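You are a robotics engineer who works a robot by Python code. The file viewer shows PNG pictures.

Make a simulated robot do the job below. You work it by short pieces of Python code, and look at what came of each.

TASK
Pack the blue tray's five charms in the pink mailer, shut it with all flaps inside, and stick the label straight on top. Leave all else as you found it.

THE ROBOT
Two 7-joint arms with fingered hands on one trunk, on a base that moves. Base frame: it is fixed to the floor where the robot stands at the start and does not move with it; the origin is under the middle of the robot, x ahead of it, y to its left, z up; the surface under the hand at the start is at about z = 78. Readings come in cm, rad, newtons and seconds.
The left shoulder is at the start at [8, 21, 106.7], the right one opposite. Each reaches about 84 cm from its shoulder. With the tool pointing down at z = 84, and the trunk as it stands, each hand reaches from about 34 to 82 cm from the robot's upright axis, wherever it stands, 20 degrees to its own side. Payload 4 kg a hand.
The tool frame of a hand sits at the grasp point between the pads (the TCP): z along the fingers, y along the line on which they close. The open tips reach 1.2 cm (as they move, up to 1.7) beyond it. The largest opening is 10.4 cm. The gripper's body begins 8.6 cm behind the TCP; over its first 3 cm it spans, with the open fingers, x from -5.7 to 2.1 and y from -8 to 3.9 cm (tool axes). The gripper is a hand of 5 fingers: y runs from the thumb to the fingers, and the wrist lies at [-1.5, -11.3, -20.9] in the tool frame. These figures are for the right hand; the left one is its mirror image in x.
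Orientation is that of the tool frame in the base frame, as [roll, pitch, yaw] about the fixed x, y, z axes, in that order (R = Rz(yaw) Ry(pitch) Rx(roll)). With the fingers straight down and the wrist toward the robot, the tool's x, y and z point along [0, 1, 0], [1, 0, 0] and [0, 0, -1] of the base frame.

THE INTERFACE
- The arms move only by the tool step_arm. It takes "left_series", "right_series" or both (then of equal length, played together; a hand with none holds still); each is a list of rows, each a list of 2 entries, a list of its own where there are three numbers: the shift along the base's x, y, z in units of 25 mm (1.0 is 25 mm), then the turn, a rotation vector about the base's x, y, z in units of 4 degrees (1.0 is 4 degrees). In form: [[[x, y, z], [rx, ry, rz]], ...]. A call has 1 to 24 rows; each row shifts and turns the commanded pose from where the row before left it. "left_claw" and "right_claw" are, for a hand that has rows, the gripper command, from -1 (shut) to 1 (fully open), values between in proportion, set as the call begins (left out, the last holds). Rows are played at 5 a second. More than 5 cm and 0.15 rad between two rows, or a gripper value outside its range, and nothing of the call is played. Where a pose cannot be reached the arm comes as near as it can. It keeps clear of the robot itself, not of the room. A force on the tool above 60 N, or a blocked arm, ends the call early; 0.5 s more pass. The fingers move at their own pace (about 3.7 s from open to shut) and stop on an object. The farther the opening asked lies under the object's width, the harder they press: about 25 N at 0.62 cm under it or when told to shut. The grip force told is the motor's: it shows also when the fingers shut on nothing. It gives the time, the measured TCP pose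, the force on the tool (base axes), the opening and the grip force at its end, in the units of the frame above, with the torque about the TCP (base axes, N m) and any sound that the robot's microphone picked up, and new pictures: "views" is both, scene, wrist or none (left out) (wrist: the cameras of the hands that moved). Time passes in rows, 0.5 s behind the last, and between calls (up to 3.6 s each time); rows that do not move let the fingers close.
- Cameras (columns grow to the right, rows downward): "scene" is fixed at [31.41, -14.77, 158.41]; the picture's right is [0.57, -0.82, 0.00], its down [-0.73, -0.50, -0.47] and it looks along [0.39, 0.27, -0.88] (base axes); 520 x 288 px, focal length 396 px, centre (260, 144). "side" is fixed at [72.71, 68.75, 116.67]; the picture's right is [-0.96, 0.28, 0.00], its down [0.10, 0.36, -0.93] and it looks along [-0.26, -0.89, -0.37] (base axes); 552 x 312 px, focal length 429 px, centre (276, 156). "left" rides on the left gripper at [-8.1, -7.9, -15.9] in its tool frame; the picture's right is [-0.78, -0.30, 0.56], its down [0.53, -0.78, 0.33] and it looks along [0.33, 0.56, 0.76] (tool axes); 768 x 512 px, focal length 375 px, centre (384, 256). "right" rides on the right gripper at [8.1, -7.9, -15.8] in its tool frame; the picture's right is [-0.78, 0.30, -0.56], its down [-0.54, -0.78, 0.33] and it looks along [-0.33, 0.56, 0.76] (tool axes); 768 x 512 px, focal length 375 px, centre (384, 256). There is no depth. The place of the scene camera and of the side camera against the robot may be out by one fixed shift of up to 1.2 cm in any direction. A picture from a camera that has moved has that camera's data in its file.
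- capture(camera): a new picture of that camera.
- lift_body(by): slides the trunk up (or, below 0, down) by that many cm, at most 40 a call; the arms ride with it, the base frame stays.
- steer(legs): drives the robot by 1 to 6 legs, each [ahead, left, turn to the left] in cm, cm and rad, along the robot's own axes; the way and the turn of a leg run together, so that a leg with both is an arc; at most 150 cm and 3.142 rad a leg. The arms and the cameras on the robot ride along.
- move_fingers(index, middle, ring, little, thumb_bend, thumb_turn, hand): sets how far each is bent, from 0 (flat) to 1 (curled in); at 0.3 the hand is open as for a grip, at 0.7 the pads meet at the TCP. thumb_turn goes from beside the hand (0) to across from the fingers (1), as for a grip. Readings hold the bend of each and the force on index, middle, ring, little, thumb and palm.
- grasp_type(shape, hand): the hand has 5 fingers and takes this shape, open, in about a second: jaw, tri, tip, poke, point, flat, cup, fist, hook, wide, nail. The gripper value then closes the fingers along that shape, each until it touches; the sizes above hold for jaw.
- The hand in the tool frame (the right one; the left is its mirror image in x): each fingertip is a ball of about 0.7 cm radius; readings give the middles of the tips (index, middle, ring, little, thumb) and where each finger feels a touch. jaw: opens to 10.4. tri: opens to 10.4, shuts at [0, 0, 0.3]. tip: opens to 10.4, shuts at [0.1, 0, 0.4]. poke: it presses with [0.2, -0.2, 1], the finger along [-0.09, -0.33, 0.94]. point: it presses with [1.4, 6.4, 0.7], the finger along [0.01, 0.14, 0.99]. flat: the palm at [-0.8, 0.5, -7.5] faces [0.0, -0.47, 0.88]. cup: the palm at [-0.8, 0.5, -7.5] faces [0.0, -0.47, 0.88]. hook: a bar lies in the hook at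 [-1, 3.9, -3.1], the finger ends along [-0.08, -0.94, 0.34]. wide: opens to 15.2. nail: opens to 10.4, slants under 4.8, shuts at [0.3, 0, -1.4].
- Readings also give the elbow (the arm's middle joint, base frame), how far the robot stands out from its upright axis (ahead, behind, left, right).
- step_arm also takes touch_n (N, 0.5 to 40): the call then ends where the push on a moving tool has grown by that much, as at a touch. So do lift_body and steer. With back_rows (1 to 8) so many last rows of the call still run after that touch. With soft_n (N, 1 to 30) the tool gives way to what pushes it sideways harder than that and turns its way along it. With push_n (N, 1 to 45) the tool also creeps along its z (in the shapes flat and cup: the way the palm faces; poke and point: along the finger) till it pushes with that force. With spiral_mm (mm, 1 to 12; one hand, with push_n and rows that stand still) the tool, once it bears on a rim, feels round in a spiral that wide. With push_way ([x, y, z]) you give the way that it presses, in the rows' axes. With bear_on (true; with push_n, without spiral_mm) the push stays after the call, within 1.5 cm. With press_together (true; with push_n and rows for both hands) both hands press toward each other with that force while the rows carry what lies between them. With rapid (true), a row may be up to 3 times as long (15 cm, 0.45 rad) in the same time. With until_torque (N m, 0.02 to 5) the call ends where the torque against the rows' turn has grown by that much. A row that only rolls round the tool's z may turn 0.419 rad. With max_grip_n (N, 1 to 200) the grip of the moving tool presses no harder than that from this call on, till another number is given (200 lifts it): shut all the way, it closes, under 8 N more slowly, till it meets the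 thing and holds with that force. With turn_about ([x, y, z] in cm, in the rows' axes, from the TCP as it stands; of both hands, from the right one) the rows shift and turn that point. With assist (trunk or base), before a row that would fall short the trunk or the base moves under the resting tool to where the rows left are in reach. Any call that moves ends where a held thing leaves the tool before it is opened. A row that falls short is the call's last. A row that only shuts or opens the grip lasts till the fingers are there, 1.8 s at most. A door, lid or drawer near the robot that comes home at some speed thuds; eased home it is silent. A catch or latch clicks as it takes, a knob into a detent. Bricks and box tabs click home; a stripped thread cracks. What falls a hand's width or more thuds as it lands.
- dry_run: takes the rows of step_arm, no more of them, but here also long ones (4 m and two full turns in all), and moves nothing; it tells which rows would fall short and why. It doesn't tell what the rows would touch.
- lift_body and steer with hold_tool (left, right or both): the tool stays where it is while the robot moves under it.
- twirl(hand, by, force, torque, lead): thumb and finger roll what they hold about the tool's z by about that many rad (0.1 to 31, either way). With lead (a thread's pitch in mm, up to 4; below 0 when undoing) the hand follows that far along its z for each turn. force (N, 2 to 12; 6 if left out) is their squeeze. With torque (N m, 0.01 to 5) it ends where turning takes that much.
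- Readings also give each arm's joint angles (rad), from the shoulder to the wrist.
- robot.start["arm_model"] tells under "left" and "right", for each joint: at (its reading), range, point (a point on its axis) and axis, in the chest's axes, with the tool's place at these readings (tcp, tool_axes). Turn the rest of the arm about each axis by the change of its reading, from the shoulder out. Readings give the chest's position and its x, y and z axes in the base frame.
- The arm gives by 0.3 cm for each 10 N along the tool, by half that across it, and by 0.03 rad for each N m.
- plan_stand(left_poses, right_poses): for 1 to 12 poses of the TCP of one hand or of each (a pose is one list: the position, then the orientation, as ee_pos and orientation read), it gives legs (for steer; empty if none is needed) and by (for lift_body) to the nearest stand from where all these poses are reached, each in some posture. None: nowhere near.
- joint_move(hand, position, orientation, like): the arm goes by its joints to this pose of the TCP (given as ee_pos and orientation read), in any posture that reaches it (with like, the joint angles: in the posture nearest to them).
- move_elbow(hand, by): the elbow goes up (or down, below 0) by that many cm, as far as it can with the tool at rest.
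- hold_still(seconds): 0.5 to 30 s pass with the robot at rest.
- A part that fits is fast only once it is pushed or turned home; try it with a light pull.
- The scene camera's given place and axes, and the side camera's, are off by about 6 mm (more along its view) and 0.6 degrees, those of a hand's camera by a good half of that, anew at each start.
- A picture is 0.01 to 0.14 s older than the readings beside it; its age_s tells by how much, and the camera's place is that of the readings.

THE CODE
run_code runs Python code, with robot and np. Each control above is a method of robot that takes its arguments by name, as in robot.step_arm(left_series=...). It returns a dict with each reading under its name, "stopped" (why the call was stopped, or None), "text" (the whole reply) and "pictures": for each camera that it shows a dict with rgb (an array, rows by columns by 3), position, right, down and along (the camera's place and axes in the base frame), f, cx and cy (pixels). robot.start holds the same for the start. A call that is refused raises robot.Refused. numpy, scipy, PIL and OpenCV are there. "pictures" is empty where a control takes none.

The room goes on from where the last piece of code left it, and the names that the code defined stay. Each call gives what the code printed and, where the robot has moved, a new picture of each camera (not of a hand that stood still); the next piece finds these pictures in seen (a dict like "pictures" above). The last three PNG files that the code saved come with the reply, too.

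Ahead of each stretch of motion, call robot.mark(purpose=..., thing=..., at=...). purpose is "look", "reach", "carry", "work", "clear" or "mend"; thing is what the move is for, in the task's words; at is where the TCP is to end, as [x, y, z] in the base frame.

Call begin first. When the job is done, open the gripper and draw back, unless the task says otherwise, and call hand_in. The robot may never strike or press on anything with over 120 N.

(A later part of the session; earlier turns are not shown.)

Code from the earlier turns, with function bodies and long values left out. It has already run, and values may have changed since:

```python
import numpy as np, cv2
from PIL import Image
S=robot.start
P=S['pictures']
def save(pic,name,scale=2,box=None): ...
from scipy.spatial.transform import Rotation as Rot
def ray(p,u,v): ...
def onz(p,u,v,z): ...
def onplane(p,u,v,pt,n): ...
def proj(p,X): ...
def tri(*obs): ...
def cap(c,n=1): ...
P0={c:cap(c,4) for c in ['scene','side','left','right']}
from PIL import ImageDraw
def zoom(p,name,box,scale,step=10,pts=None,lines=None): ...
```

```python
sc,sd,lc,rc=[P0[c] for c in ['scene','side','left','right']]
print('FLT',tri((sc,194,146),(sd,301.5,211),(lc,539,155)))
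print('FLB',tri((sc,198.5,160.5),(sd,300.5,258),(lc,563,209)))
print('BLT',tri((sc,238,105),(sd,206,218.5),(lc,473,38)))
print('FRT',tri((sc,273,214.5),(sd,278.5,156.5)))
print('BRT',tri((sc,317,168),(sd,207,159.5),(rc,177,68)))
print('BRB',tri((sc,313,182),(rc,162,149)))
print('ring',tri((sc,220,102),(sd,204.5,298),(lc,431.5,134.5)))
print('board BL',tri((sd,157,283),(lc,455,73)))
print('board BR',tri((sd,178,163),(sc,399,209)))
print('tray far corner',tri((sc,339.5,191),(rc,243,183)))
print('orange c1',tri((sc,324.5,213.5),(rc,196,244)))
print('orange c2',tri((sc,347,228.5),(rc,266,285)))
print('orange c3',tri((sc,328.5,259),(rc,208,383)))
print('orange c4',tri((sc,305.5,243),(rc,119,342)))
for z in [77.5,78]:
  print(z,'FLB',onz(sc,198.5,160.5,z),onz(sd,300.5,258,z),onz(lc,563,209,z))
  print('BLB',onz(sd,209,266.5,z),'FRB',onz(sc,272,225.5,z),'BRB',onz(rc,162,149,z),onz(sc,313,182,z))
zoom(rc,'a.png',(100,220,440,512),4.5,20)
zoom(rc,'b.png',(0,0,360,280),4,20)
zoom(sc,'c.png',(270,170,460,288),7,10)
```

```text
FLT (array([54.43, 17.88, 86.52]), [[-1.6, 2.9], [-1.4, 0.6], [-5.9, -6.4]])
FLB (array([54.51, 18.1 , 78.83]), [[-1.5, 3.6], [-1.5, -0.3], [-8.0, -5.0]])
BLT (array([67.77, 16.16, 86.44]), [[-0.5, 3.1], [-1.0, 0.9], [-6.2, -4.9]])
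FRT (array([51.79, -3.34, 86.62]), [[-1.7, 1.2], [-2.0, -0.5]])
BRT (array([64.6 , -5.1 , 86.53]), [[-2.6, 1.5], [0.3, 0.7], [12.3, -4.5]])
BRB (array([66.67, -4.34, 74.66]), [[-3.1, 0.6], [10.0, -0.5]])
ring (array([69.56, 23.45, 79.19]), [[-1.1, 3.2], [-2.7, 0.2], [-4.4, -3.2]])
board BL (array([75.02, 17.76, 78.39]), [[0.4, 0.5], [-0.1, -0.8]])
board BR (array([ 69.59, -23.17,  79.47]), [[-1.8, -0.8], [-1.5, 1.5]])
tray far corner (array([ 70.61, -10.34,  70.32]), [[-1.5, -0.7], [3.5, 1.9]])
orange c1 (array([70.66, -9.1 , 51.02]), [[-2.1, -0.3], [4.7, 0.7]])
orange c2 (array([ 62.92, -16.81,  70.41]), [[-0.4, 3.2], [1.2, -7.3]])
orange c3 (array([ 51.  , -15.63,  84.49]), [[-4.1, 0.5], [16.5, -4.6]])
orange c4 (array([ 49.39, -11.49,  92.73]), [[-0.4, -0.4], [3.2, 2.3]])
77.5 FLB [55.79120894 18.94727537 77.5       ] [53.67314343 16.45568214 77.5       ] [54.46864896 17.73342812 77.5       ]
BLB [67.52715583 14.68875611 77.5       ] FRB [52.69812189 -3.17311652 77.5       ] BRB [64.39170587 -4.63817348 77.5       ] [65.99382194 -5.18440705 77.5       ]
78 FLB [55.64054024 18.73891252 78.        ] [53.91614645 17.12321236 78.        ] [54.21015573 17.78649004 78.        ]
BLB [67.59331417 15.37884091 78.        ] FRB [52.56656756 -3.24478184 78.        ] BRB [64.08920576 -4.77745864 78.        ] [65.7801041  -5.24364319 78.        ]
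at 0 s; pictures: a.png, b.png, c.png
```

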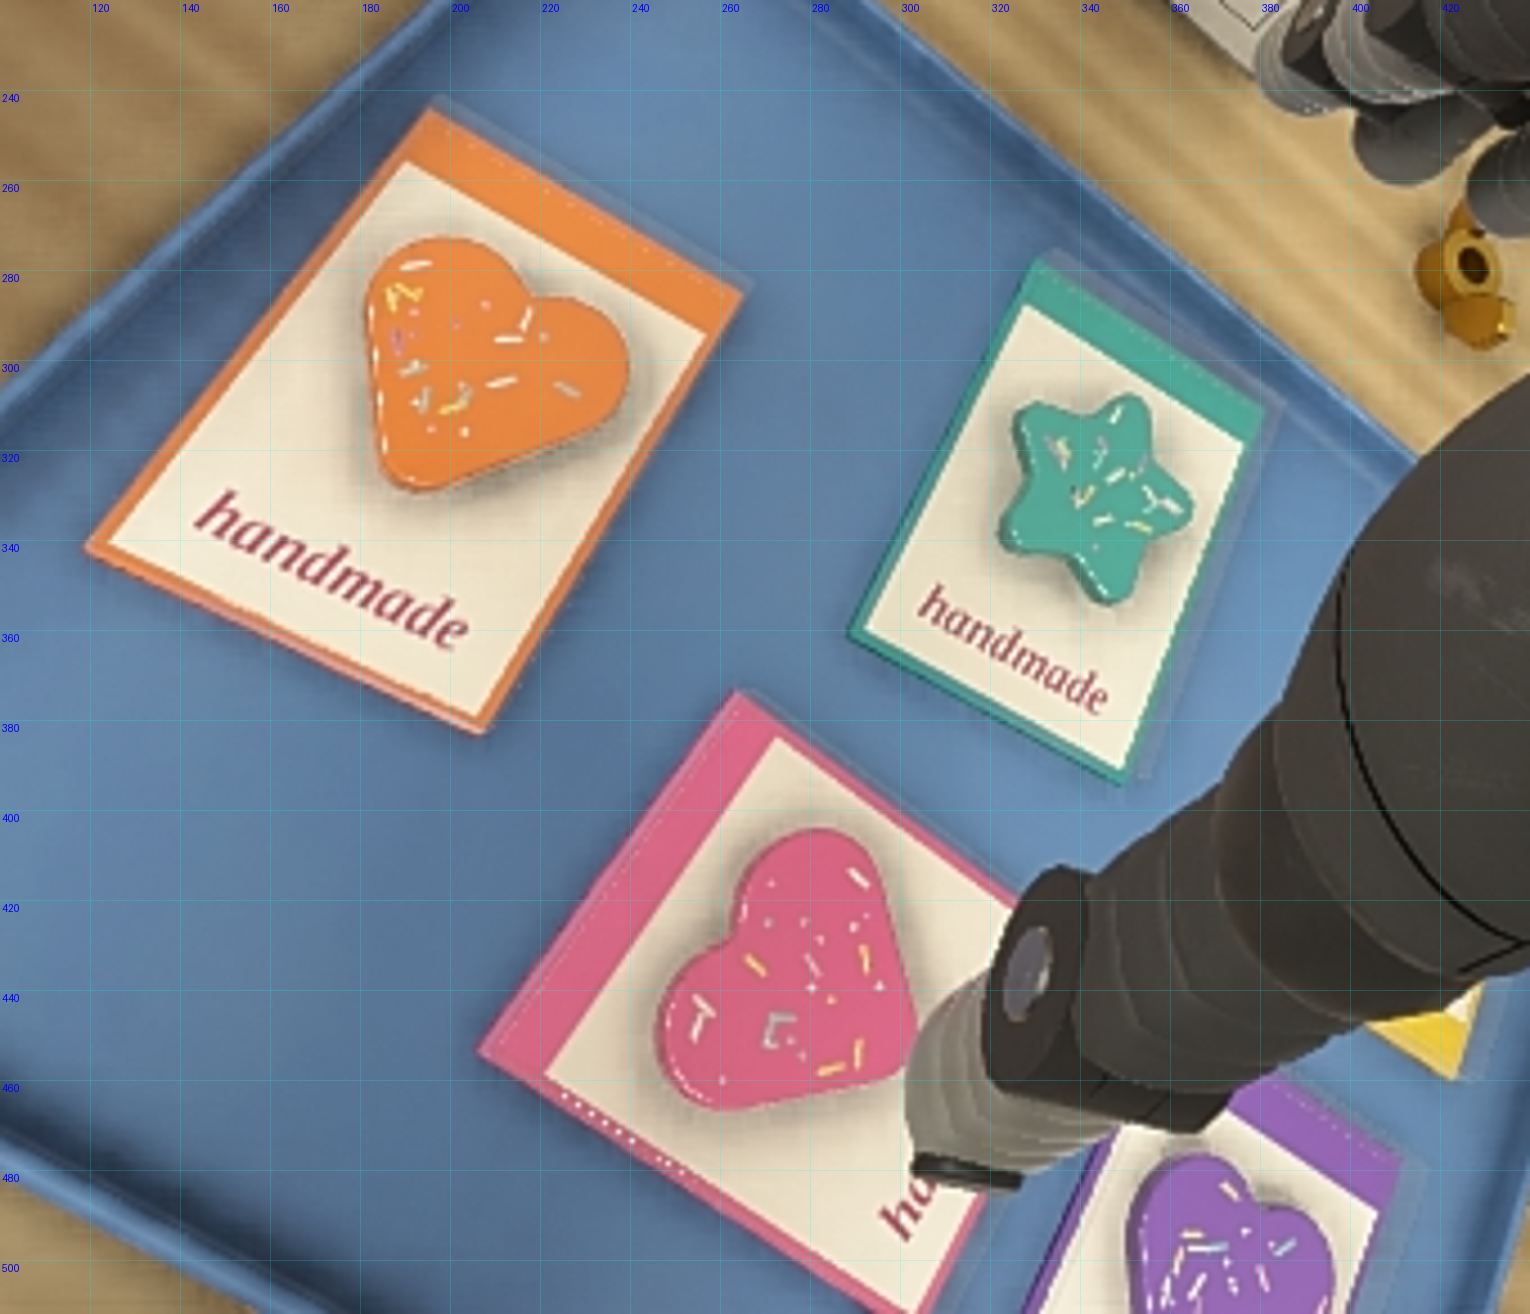

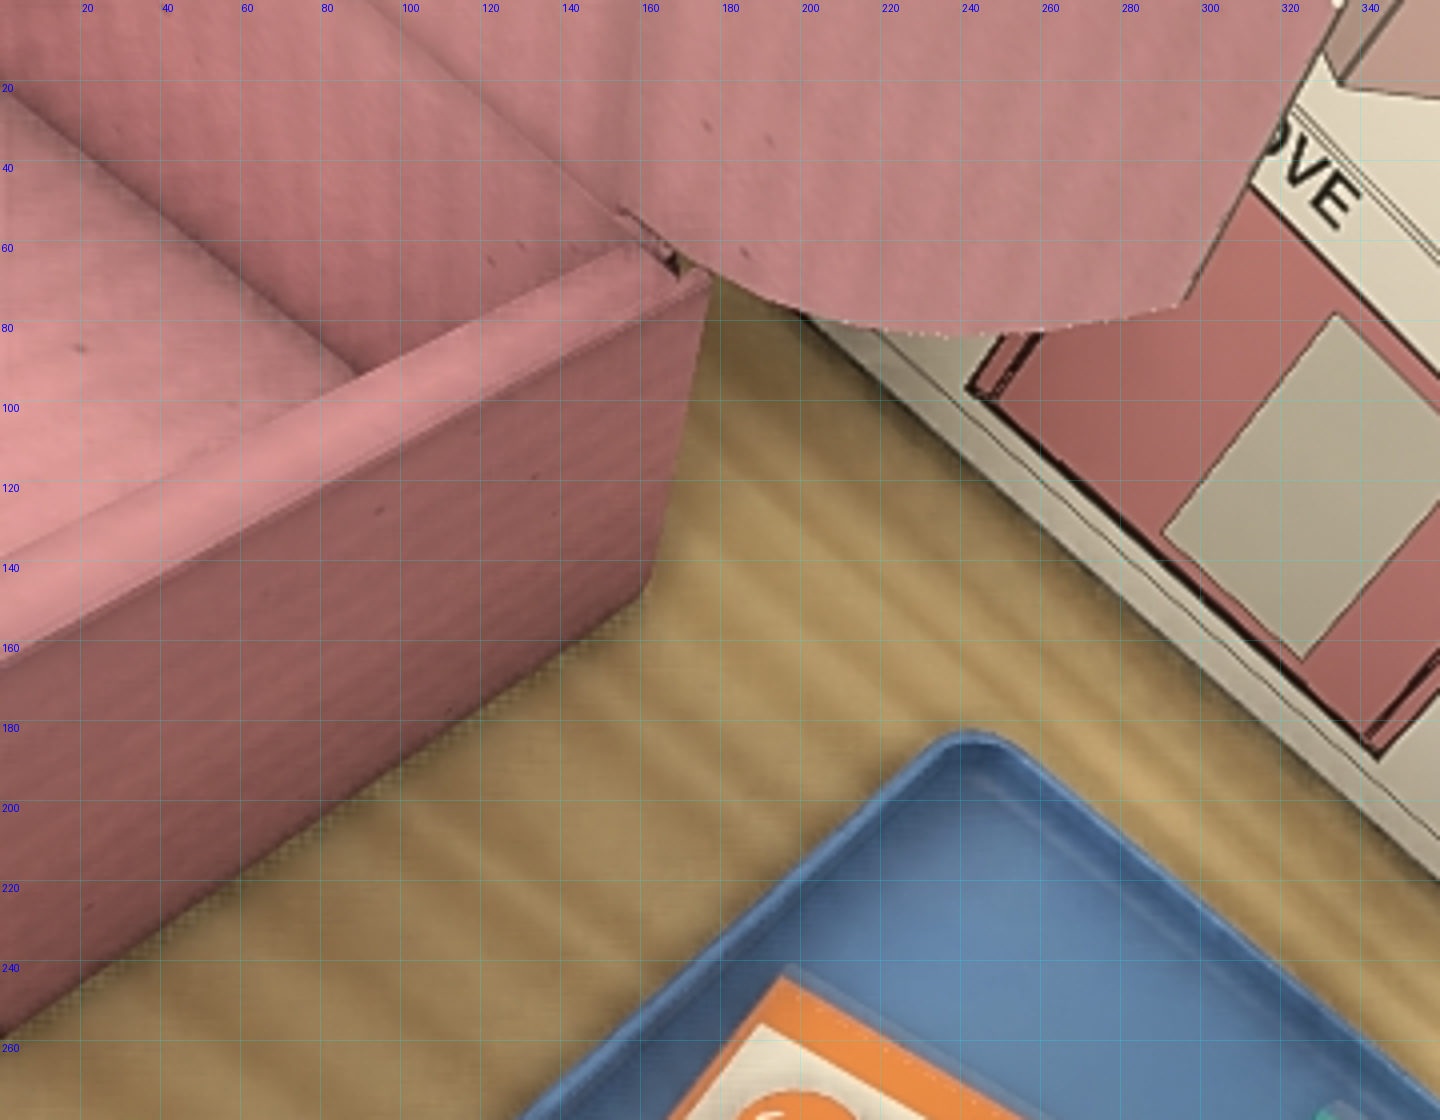

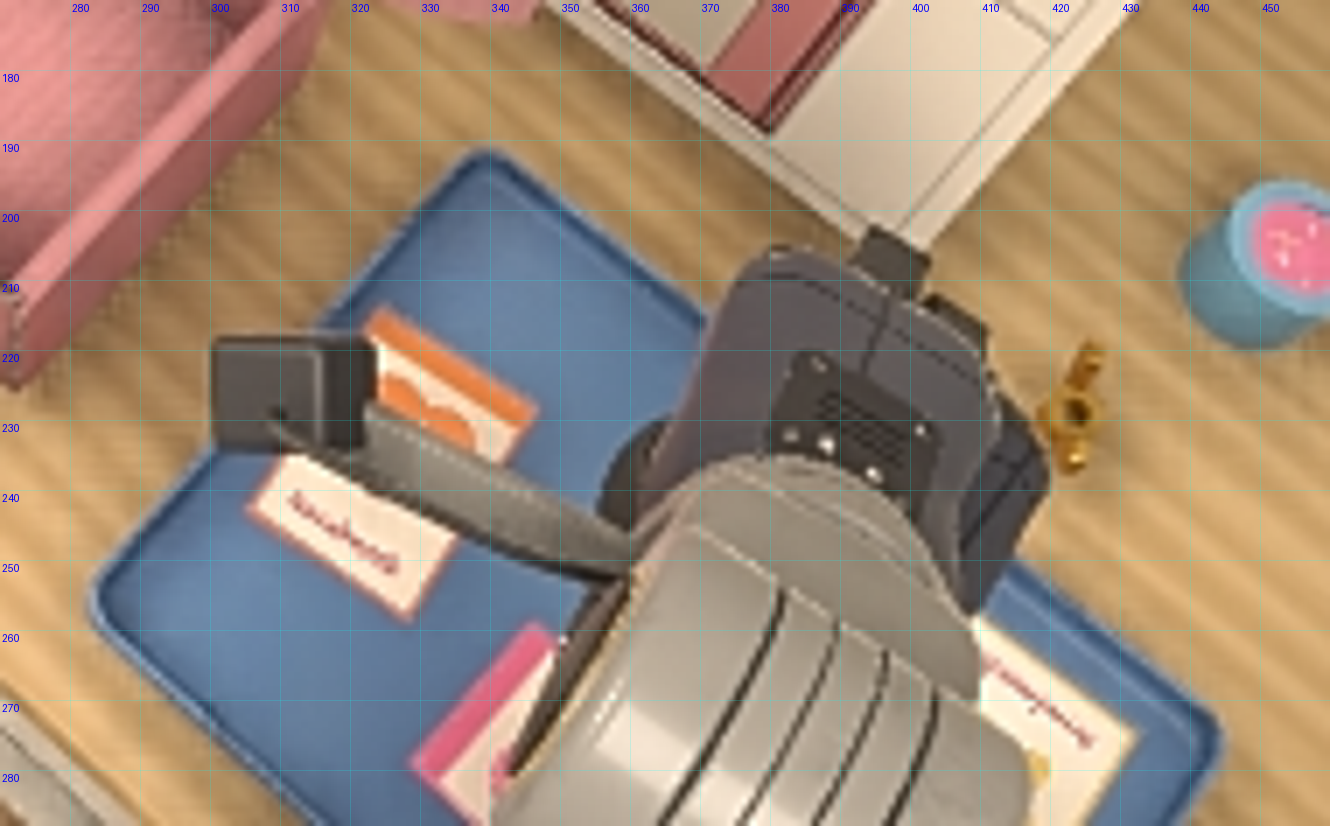

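```python
np.set_printoptions(precision=2,suppress=True,linewidth=160)
zt=78.4
cards={'orange':[(195.5,244),(265.5,285),(208,383.5),(118.5,341.5)],'teal':[(330,277),(381,311.5),(349,395),(287.5,361)],'pink':[(263.5,373),(206,453.5),(304,514)],'purple':[(411.5,478)],'yellow':[(423,460)]}
for k,v in cards.items():
    X=np.array([onz(rc,*q,zt) for q in v]); print(k,X[:,:2].round(2).tolist(),np.linalg.norm(np.roll(X,-1,0)-X,axis=1), X.mean(0))
for a,b in [((330,277),(334,275)),((381,311.5),(385.5,309.5)),((349,395),(355,393.5)),((411.5,478),(418.5,478.5)),((423,460),(430,460)),((195.5,244),(197.5,240.5))]:
    X=onz(rc,*a,zt); o,d=ray(rc,*b); t=np.dot(X[:2]-o[:2],d[:2])/np.dot(d[:2],d[:2]); print('thick',(o+t*d)[2]-zt)
print('scene orange',[onz(sc,*q,zt) for q in [(324.5,213.5),(347,228.5),(328.5,259),(305,243)]])
print('side yellow',[onz(sd,*q,zt) for q in [(209.5,151),(240,149.3),(238,141.5),(209,143)]])
print('side purple',[onz(sd,*q,zt) for q in [(245,149.7),(274.5,148),(272,140.5),(245,142)]])
print('stand',[onz(sd,*q,78.3) for q in [(223.5,133.7),(263,132.5)]])
B=onz(sd,263,132.5,78.3);A=onz(sd,223.5,133.7,78.3);n=np.cross(B-A,[0,0,1])
T=onplane(sd,222.7,108.5,A,n);print(T)
print('label',[onz(sd,*q,T[2]) for q in [(232.5,106),(274.5,105),(272.5,98),(233,98.3)]])
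zoom(rc,'a.png',(280,180,480,500),4,20,pts=[np.array(S['right_ee_pos'])+Rot.from_euler('xyz',S['right_orientation']).apply(t) for t in S['right_fingertips']])
zoom(lc,'b.png',(280,180,480,500),4,20,pts=[np.array(S['left_ee_pos'])+Rot.from_euler('xyz',S['left_orientation']).apply(t) for t in S['left_fingertips']])
zoom(sd,'c.png',(190,80,460,250),6,20,pts=[np.array(S[h+'_ee_pos'])+Rot.from_euler('xyz',S[h+'_orientation']).apply(t) for h in ['left','right'] for t in S[h+'_fingertips']])
```

```text
orange [[58.9, -10.43], [58.85, -15.93], [51.31, -15.88], [51.39, -10.29]] [5.5  7.55 5.58 7.51] [ 55.11 -13.13  78.4 ]
teal [[62.27, -20.15], [62.06, -25.64], [54.55, -25.41], [54.72, -19.91]] [5.5  7.51 5.5  7.56] [ 58.4  -22.78  78.4 ]
pink [[53.29, -18.74], [47.86, -17.8], [46.71, -25.21]] [5.52 7.49 9.23] [ 49.28 -20.59  78.4 ]
purple [[51.12, -32.89]] [0.] [ 51.12 -32.89  78.4 ]
yellow [[52.65, -33.6]] [0.] [ 52.65 -33.6   78.4 ]
thick 0.6777341751412962
thick 0.7117823962042138
thick 0.9235554028994954
thick 0.8549666378723231
thick 0.8603275082628699
thick 0.6818430591092408
scene orange [array([ 60.84, -10.95,  78.4 ]), array([ 60.69, -16.38,  78.4 ]), array([ 53.16, -16.32,  78.4 ]), array([ 53.23, -10.81,  78.4 ])]
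side yellow [array([ 61.07, -30.87,  78.4 ]), array([ 53.58, -29.93,  78.4 ]), array([ 52.92, -35.71,  78.4 ]), array([ 60.39, -36.67,  78.4 ])]
side purple [array([ 52.44, -29.31,  78.4 ]), array([ 45.04, -28.42,  78.4 ]), array([ 44.14, -33.98,  78.4 ]), array([ 51.24, -34.82,  78.4 ])]
stand [array([ 55.47, -43.34,  78.3 ]), array([ 44.7 , -41.31,  78.3 ])]
[ 55.36 -43.32  85.49]
label [array([ 52.33, -45.12,  85.49]), array([ 40.89, -42.92,  85.49]), array([ 39.29, -50.71,  85.49]), array([ 50.58, -53.59,  85.49])]
at 0 s; pictures: a.png, b.png, c.png
```

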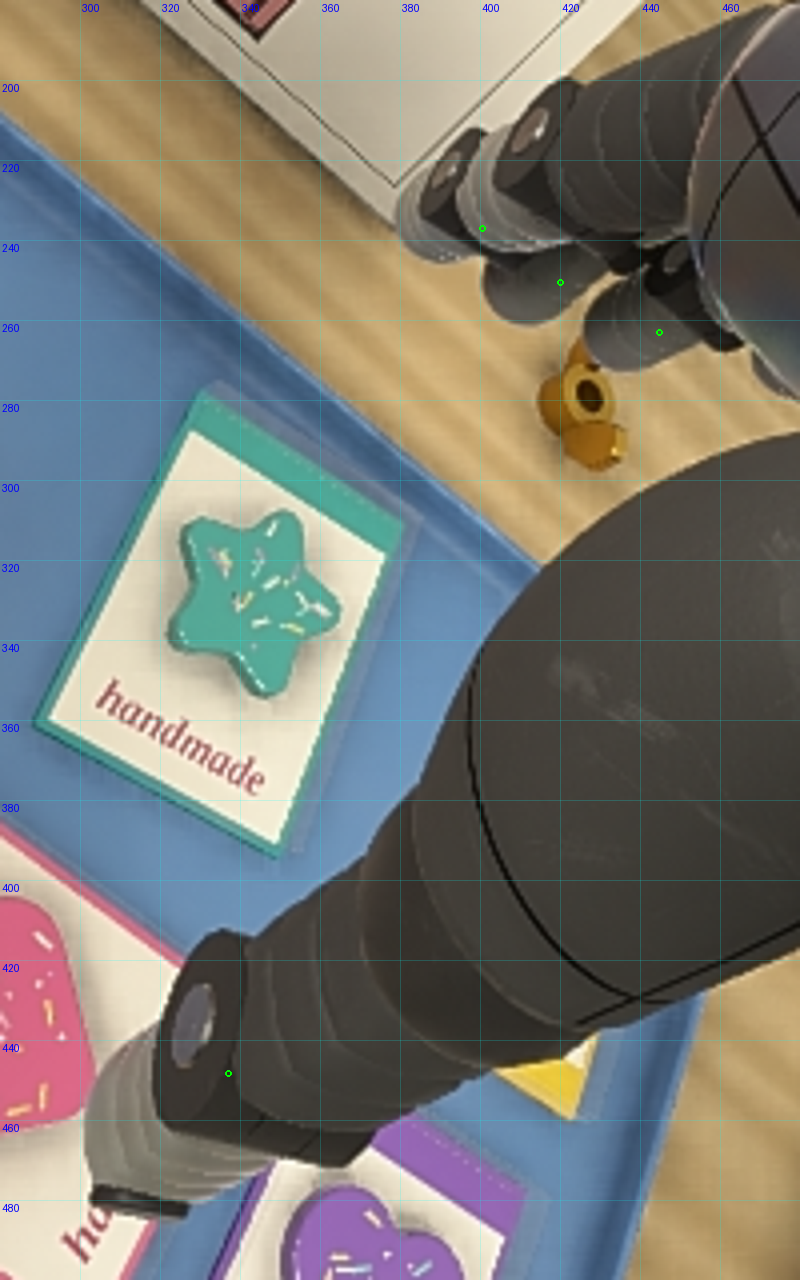

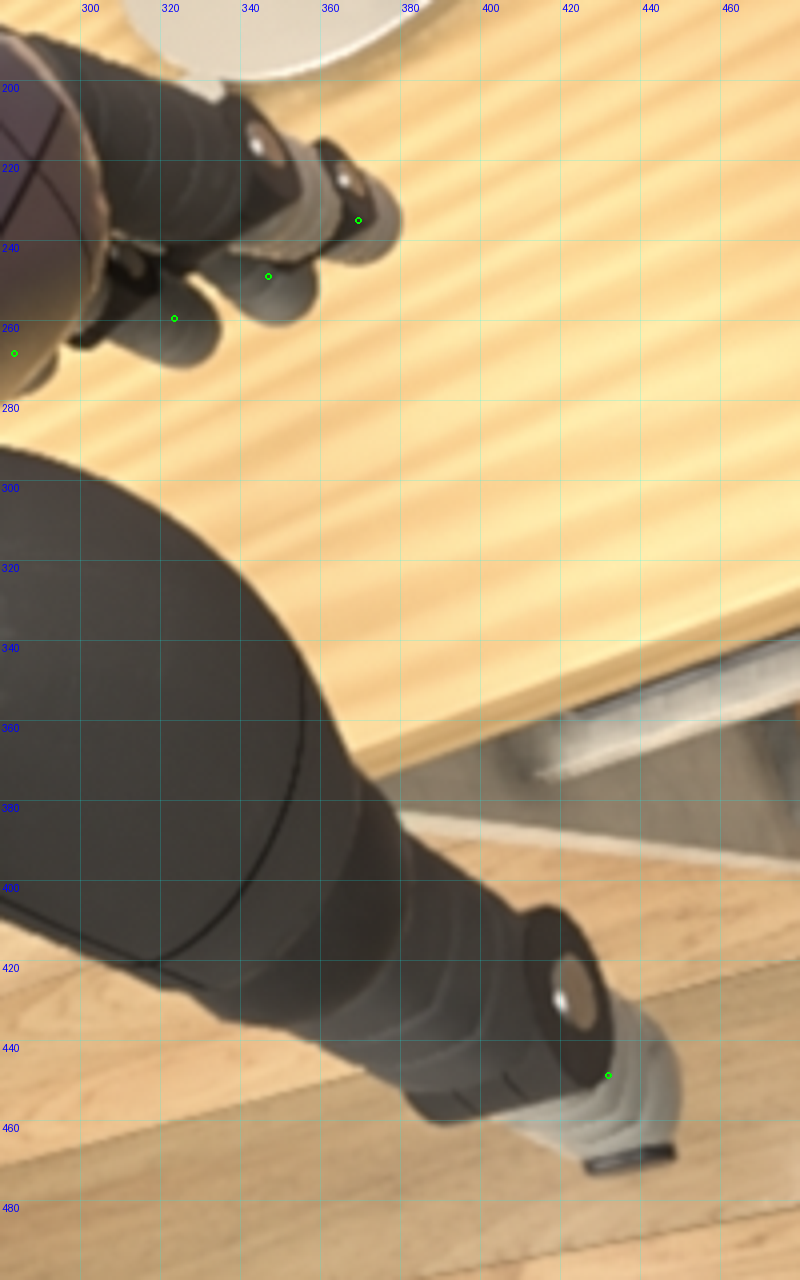

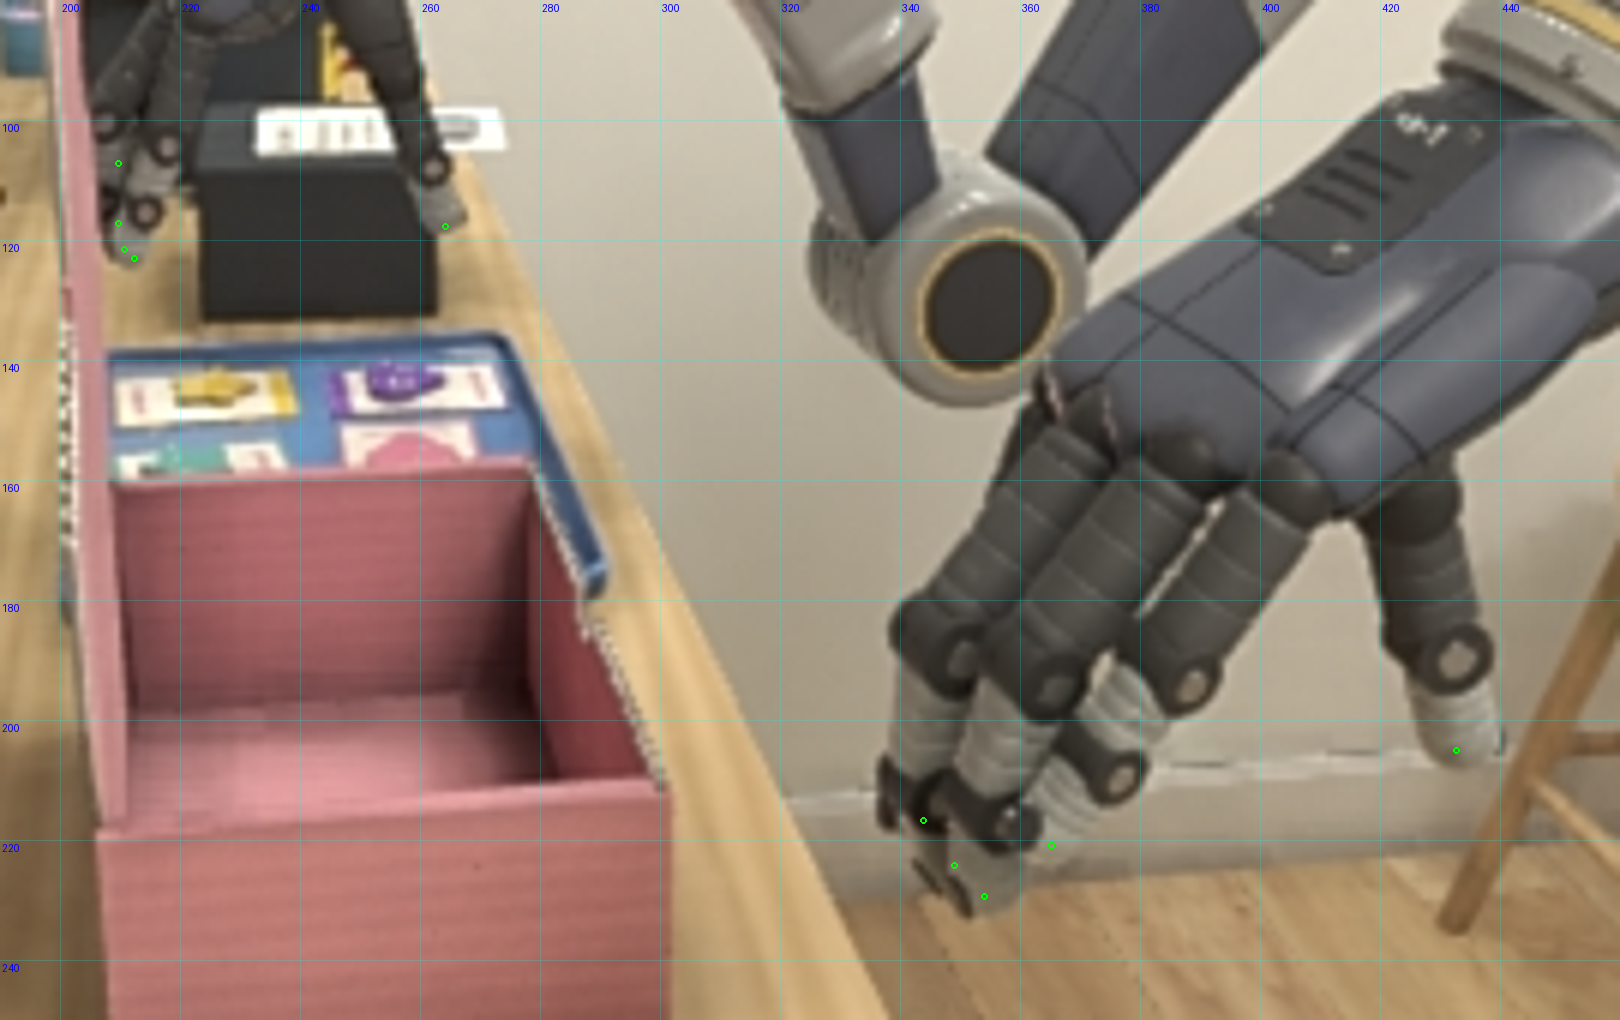

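```python
from scipy.optimize import least_squares
def corr(p,c):
    # c: 3 shift in camera axes (cm), 3 rotvec in camera axes (rad)
    M=np.array([p['right'],p['down'],p['along']],float).T
    U,_,Vt=np.linalg.svd(M);M=U@Vt
    q=dict(p); q['position']=np.array(p['position'])+M@c[:3]; M2=M@Rot.from_rotvec(c[3:]).as_matrix()
    q['right'],q['down'],q['along']=M2.T; return q
def toolpose(r,h): return np.array(r[h+'_ee_pos'],float),Rot.from_euler('xyz',r[h+'_orientation'])
def tipsW(r,h):
    p,R=toolpose(r,h); return p+R.apply(np.array(r[h+'_fingertips']))
nom=np.array([[0.6,5.8,0.3],[-1.1,5.9,0.38],[-2.77,5.98,0],[-4.3,5.65,-1.9],[0,-5.95,0.2]])
pR,RR=toolpose(S,'right');pL,RL=toolpose(S,'left')
TR=pR+RR.apply(nom);TL=pL+RL.apply(nom*[-1,1,1])
KN=[('right',rc,TR[0],390.5,234.5,1.5),('right',rc,TR[1],411.5,250.5,1.5),('right',rc,TR[2],436,262,1.5),('right',rc,TR[4],320,462,3),
('left',lc,TL[0],369,235,1.5),('left',lc,TL[1],349,250.5,1.5),('left',lc,TL[2],324.5,261.5,1.5),('left',lc,TL[4],432.5,452,3),
('side',sd,TR[0],211.3,121,0.8),('side',sd,TR[4],264,115.3,0.8),('side',sd,TL[4],433.7,202.7,1),('side',sd,TL[2],355,227.5,1.2),('side',sd,TL[3],365.5,219.5,1.5),
('scene',sc,TL[4],100,154,1.5)]
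PT={'FLT':[('scene',sc,194,146),('side',sd,301.5,211),('left',lc,539,155)],
'FLB':[('scene',sc,198.5,160.5),('side',sd,300.5,258),('left',lc,563,209)],
'BLT':[('scene',sc,238,105),('side',sd,206,218.5),('left',lc,473,38)],
'FRT':[('scene',sc,273,214.5),('side',sd,278.5,156.5)],
'BRT':[('scene',sc,317,168),('side',sd,207,159.5),('right',rc,177,68)],
'BRB':[('scene',sc,313,182),('right',rc,162,147)],
'ring':[('scene',sc,220,102),('side',sd,204.5,298),('left',lc,431.5,134.5)],
'ring2':[('scene',sc,215,36.5),('left',lc,395.5,58)],
'boardBL':[('side',sd,157,283),('left',lc,455,73)],
'o1':[('scene',sc,324.5,213.5),('right',rc,195.5,244)],'o2':[('scene',sc,347,228.5),('right',rc,265.5,285)],
'o3':[('scene',sc,328.5,259),('right',rc,208,383.5)],'o4':[('scene',sc,305,243),('right',rc,118.5,341.5)],
'p1':[('scene',sc,346,259),('right',rc,263.5,373)],'p2':[('scene',sc,328.3,279),('right',rc,206,453.5)],
'y1':[('side',sd,238,141.5),('right',rc,423,460)],'y2':[('side',sd,209,143),('scene',sc,432.5,275)],
'v1':[('side',sd,244.5,141.7),('right',rc,411.5,478)],
'nut':[('scene',sc,423.7,228.7),('right',rc,427.5,279),('side',sd,181,152)]}
ZP={k:0.3 for k in ['o1','o2','o3','o4','p1','p2','y1','y2','v1']};ZP.update(FLB=0.1,BRB=0.2)
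DIST=[('o1','o2',5.5),('o3','o4',5.5),('o2','o3',7.5),('o1','o4',7.5)]
cams=['scene','side','left','right']
def BA(zprior=(78,0.5)):
    names=list(PT)
    X0=[tri(*[(p,u,v) for c,p,u,v in PT[k]])[0] if k not in ZP else onz(*PT[k][0][1:],78.3) for k in names]
    def res(x):
        C={c:x[6*i:6*i+6] for i,c in enumerate(cams)};zt=x[24];X=dict(zip(names,x[25:].reshape(-1,3)));r=[]
        cache={}
        def cp(c,p):
            if id(p) not in cache: cache[id(p)]=corr(p,C[c])
            return cache[id(p)]
        for c in cams:
            s=([0.8,0.8,1.0]+[0.009]*3) if c in('scene','side') else [0.3,0.3,0.4]+[0.006]*3
            r+=list(C[c]/s)
        r.append((zt-zprior[0])/zprior[1])
        for c,p,Y,u,v,s in KN: r+=list((proj(cp(c,p),Y)-[u,v])/s)
        for k in names:
            for c,p,u,v in PT[k]: r+=list((proj(cp(c,p),X[k])-[u,v])/(0.7 if c in('scene','side') else 1.5))
            if k in ZP: r.append((X[k][2]-zt-ZP[k])/0.1)
        return np.array(r)
    s=least_squares(res,np.r_[np.zeros(24),78,np.ravel(X0)],loss='soft_l1',x_scale='jac')
    x=s.x;print('cost',s.cost,'max',np.abs(s.fun).max(),'table',x[24])
    return {c:x[6*i:6*i+6] for i,c in enumerate(cams)},dict(zip(names,x[25:].reshape(-1,3)))
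CC,XX=BA()
for c in cams: print(c,CC[c][:3],np.degrees(CC[c][3:]))
for k,v in XX.items(): print(k,v)
```

```text
cost 73.758994930673 max 62.66390967039316 table 78.22599829257369
scene [-0.17  0.11  0.04] [-0.75 -0.07  0.25]
side [0.21 0.   0.63] [-0.28 -0.11  0.25]
left [ 0.03 -0.1  -0.05] [-0.05 -0.16 -0.18]
right [0.5  0.04 0.93] [-0.04  0.25 -0.11]
FLT [54.15 17.74 86.2 ]
FLB [54.21 17.86 78.34]
BLT [67.41 16.   86.18]
FRT [51.23 -3.73 85.88]
BRT [64.39 -5.71 86.07]
BRB [64.31 -5.79 78.43]
ring [69.14 23.26 78.93]
ring2 [77.23 29.13 90.1 ]
boardBL [74.91 17.91 78.5 ]
o1 [ 59.37 -11.33  78.52]
o2 [ 59.3  -16.73  78.52]
o3 [ 51.89 -16.66  78.52]
o4 [ 51.97 -11.19  78.53]
p1 [ 53.83 -19.49  78.52]
p2 [ 48.52 -18.53  78.53]
y1 [ 53.21 -34.07  78.52]
y2 [ 60.56 -34.81  78.54]
v1 [ 51.69 -33.36  78.52]
nut [ 67.91 -29.64  78.9 ]
at 0 s; pictures: none, as the robot has not moved
```

```python
PT.pop('ring2')
CC,XX=BA()
for c in cams: print(c,CC[c][:3],np.degrees(CC[c][3:]))
for k,v in XX.items(): print(k,v)
def C(p,c): return corr(p,CC[c])
def ortho(p,name,xr,yr,z,s=30,step=2,pts=None):
    ys=np.arange(yr[1],yr[0],-1/s);xs=np.arange(xr[1],xr[0],-1/s)
    G=np.stack([*np.meshgrid(xs,ys,indexing='ij'),np.full((len(xs),len(ys)),z)],-1)
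    uv=proj(p,G).astype(np.float32)-0.5
    im=Image.fromarray(cv2.remap(p['rgb'],uv[...,0],uv[...,1],cv2.INTER_CUBIC));d=ImageDraw.Draw(im,'RGBA')
    for y in range(int(yr[0]),int(yr[1])+1):
        if y%step==0: u=(yr[1]-y)*s;d.line([(u,0),(u,im.height)],fill=(255,255,255,70));d.text((u+2,2),str(y),fill=(255,0,0,255))
    for x in range(int(xr[0]),int(xr[1])+1):
        if x%step==0: v=(xr[1]-x)*s;d.line([(0,v),(im.width,v)],fill=(255,255,255,70));d.text((2,v+2),str(x),fill=(255,0,0,255))
    if pts is not None:
        for X in pts:
            u=(yr[1]-X[1])*s;v=(xr[1]-X[0])*s;d.ellipse([u-4,v-4,u+4,v+4],outline=(0,255,0,255),width=2)
    im.save(name)
ortho(C(rc,'right'),'a.png',(40,68),(-42,-4),78.5,36)
ortho(C(sc,'scene'),'b.png',(40,68),(-42,-4),78.5,36)
ortho(C(sd,'side'),'c.png',(40,68),(-48,-10),78.5,36)
```

```text
cost 10.307532311064165 max 2.292061885020578 table 78.23689746308928
scene [-0.12  0.39 -0.13] [-0.54 -0.13  0.19]
side [0.25 0.04 0.66] [-0.25 -0.13  0.22]
left [ 0.01 -0.1   0.01] [-0.04 -0.1  -0.08]
right [0.51 0.05 0.92] [-0.02  0.25 -0.12]
FLT [54.13 17.77 86.2 ]
FLB [54.18 17.89 78.35]
BLT [67.38 16.02 86.18]
FRT [51.21 -3.74 85.88]
BRT [64.39 -5.7  86.07]
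BRB [64.32 -5.77 78.44]
ring [69.11 23.3  78.95]
boardBL [74.88 17.89 78.47]
o1 [ 59.37 -11.32  78.53]
o2 [ 59.3  -16.72  78.53]
o3 [ 51.88 -16.66  78.54]
o4 [ 51.96 -11.19  78.54]
p1 [ 53.83 -19.49  78.53]
p2 [ 48.52 -18.53  78.54]
y1 [ 53.21 -34.07  78.53]
y2 [ 60.57 -34.81  78.55]
v1 [ 51.69 -33.35  78.53]
nut [ 67.92 -29.64  78.91]
at 0 s; pictures: a.png, b.png, c.png
```

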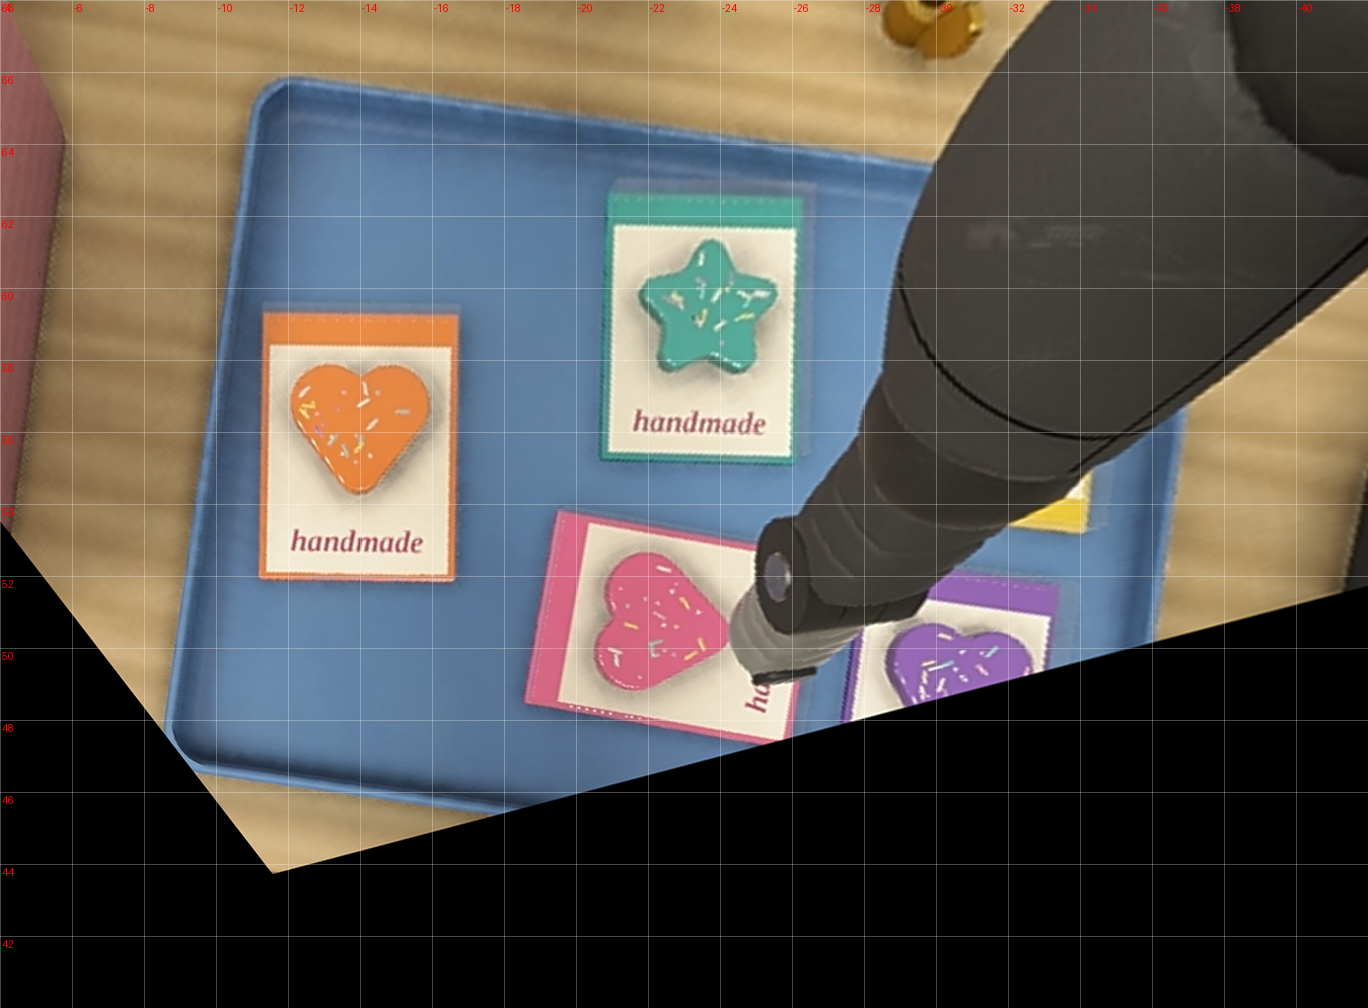

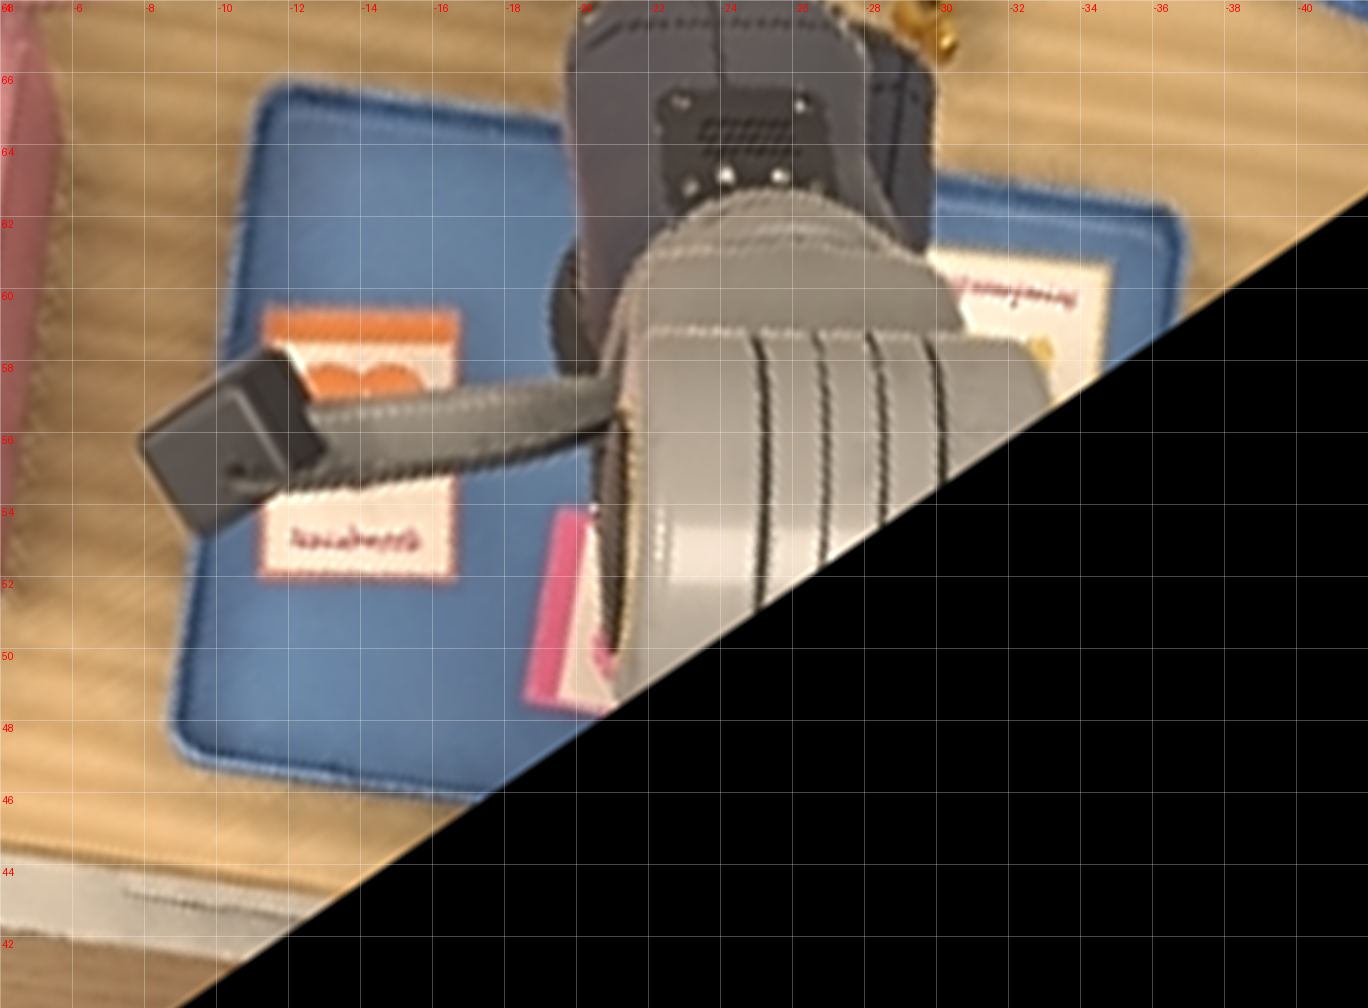

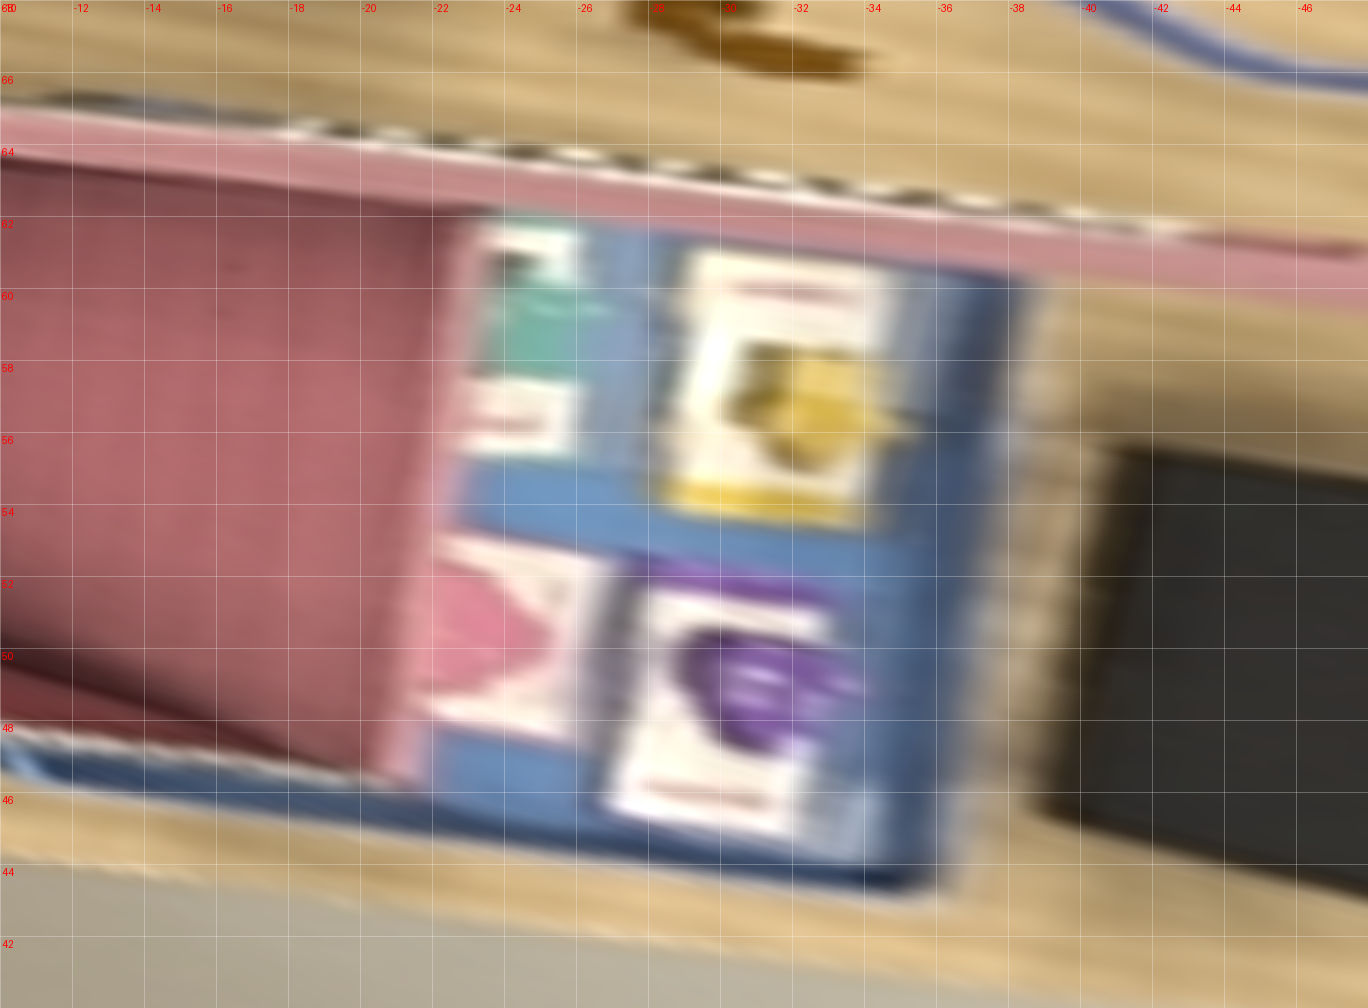

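```python
from scipy.interpolate import PchipInterpolator, CubicSpline
from scipy.spatial.transform import Slerp
last=S
def pose(h): return toolpose(last,h)
def Rdown(yaw):  # fingers down, tool y at yaw deg from base x
    return Rot.from_euler('z',yaw,degrees=True)*Rot.from_matrix(np.array([[0,1,0],[1,0,0],[0,0,-1.]]).T)
def claw(g): return float(np.clip(2*g/10.4-1,-1,1))
def dense(p0,R0,wps,smooth=True,N=400):
    Ps=np.array([p0]+[w[0] for w in wps],float);Rs=[R0]
    for w in wps: Rs.append(w[1] if w[1] is not None else Rs[-1])
    seg=[max(np.linalg.norm(Ps[i+1]-Ps[i]),25*(Rs[i+1]*Rs[i].inv()).magnitude(),1e-3) for i in range(len(wps))]
    t=np.r_[0,np.cumsum(seg)]
    fp=PchipInterpolator(t,Ps) if smooth else (lambda s:np.stack([np.interp(s,t,Ps[:,i]) for i in range(3)],-1))
    return fp,Slerp(t,Rot.concatenate(Rs)),t[-1]
def torows(Ps,Rs):
    return [[((Ps[i+1]-Ps[i])/2.5).tolist(),((Rs[i+1]*Rs[i].inv()).as_rotvec()/np.radians(4)).tolist()] for i in range(len(Ps)-1)]
def prof(n):
    if n<=3: w=np.ones(n)
    else: k=np.arange(n)+0.5;r=min(3,n/2);w=np.minimum(1,np.minimum(k+0.3,n-k+0.3)/r)
    return np.clip(np.r_[0,np.cumsum(w)]/w.sum(),0,1)
def plan(h,wps,v=3.0,n=None,smooth=True):
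    p0,R0=pose(h);fp,fr,L=dense(p0,R0,wps,smooth)
    for m in ([n] if n else range(1,60)):
        s=prof(m)*L;Ps=fp(s);Rs=fr(np.clip(s,0,L));rows=torows(Ps,Rs)
        a=np.array(rows);dm=np.linalg.norm(a[:,0],axis=1).max()*2.5;rm=np.linalg.norm(a[:,1],axis=1).max()*np.radians(4)
        if dm<=v and rm<=min(0.14,v*0.05): break
    return rows
def show(r,hs=('right',)):
    print('t',r['t'],'stopped:',r['stopped'])
    for h in hs:
        print(h,'pos',r[h+'_ee_pos'],'ori',r[h+'_orientation'],'F',r[h+'_wrist_force'],'gap',r[h+'_finger_gap'],'grip',r[h+'_finger_force'],'ff',r[h+'_finger forces']);print('   tips',r[h+'_fingertips'],'elbow',r[h+'_elbow'],'q',r[h+'_joint angles'])
    for l in r['text'].split('\n'):
        if l.split(':')[0] not in S: print('  >',l)
def step(**k):
    global last
    last=robot.step_arm(**k);return last
def go(h,wps,v=3.0,n=None,gap=None,smooth=True,quiet=False,tail=0,**k):
    rows=plan(h,wps,v,n,smooth)+[[[0,0,0],[0,0,0]]]*tail
    if gap is not None: k[h+'_claw']=claw(gap)
    for i in range(0,len(rows),24):
        r=step(**{h+'_series':rows[i:i+24]},**k)
        if r['stopped']: break
    if not quiet or r['stopped']: show(r,(h,))
    return r
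Z=[[0,0,0],[0,0,0]]
tgt=np.array([55.6,-13.75,83.0])
robot.mark(purpose='reach',thing='orange charm',at=[55.6,-13.75,80])
last=robot.grasp_type(shape='tri',hand='right');show(last)
r=go('right',[(tgt,Rdown(-0.8))],v=2,gap=9.0)
```

```text
t 0.9 stopped: None
right pos [55.58, -20.56, 89.23] ori [-3.141, 0.002, 1.569] F [0.1, 0.4, -1.2] gap 10.21 grip 0.0 ff [0.1, 0.0, 0.0, 0.1, 0.0, 0.1]
   tips [[0.9, 5.74, 0.34], [-0.97, 5.85, 0.42], [-2.48, -0.78, -4.96], [-3.73, -0.87, -5.59], [0.01, -5.92, 0.19]] elbow [28.56, -21.85, 84.62] q [0.024, 0.812, 0.005, 1.721, 0.014, -1.885, -0.021]
t 3.5 stopped: None
right pos [55.47, -13.8, 83.08] ori [-3.142, -0.001, 1.561] F [0.0, -0.8, -0.7] gap 9.07 grip 0.0 ff [0.0, 0.0, 0.1, 0.0, 0.0, 0.0]
   tips [[0.84, 5.17, 0.34], [-0.84, 5.13, 0.38], [-2.49, -0.72, -5.49], [-3.57, -0.76, -6.18], [-0.01, -5.3, 0.27]] elbow [24.39, -19.11, 81.37] q [-0.113, 0.644, -0.061, 1.712, -0.073, -1.712, 0.15]
  > right joints allow a turn about the tool's z of: [2.443, -2.618]
at 4 s; pictures: scene, right, side
```

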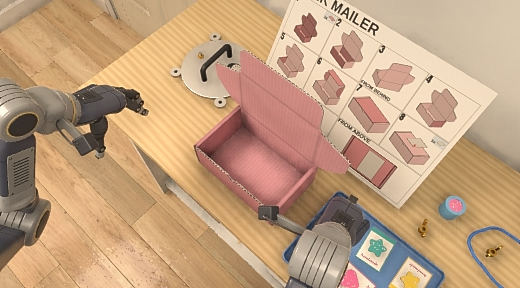

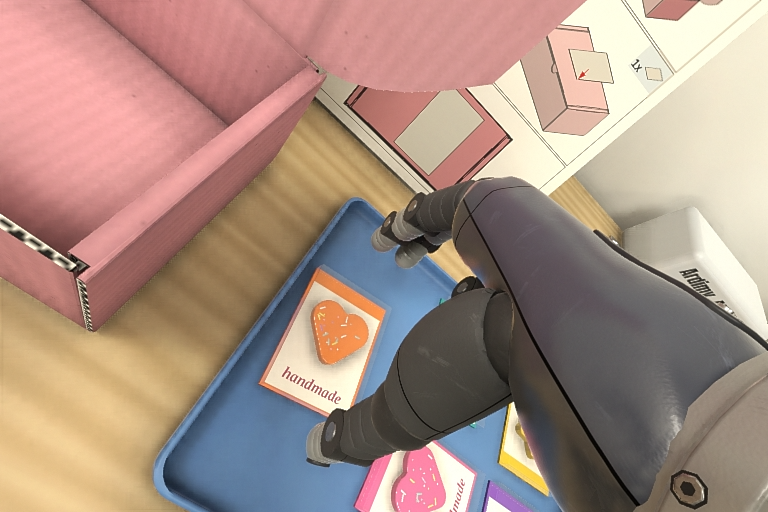

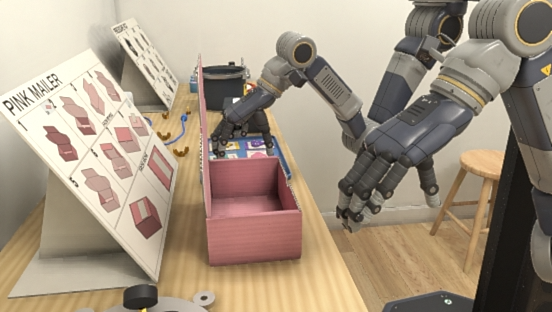

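```python
r1=cap('right',3);s1=cap('scene',3);d1=cap('side',3);L1=last
zoom(C(r1,'right'),'a.png',(230,180,570,512),4,20,pts=list(XX.values())+list(tipsW(last,'right')))
zoom(C(r1,'right'),'b.png',(0,0,380,350),4,20,pts=list(XX.values()))
zoom(C(s1,'scene'),'c.png',(330,190,460,288),10,10,pts=list(XX.values()))
```

```text
at 4 s; pictures: a.png, b.png, c.png
```

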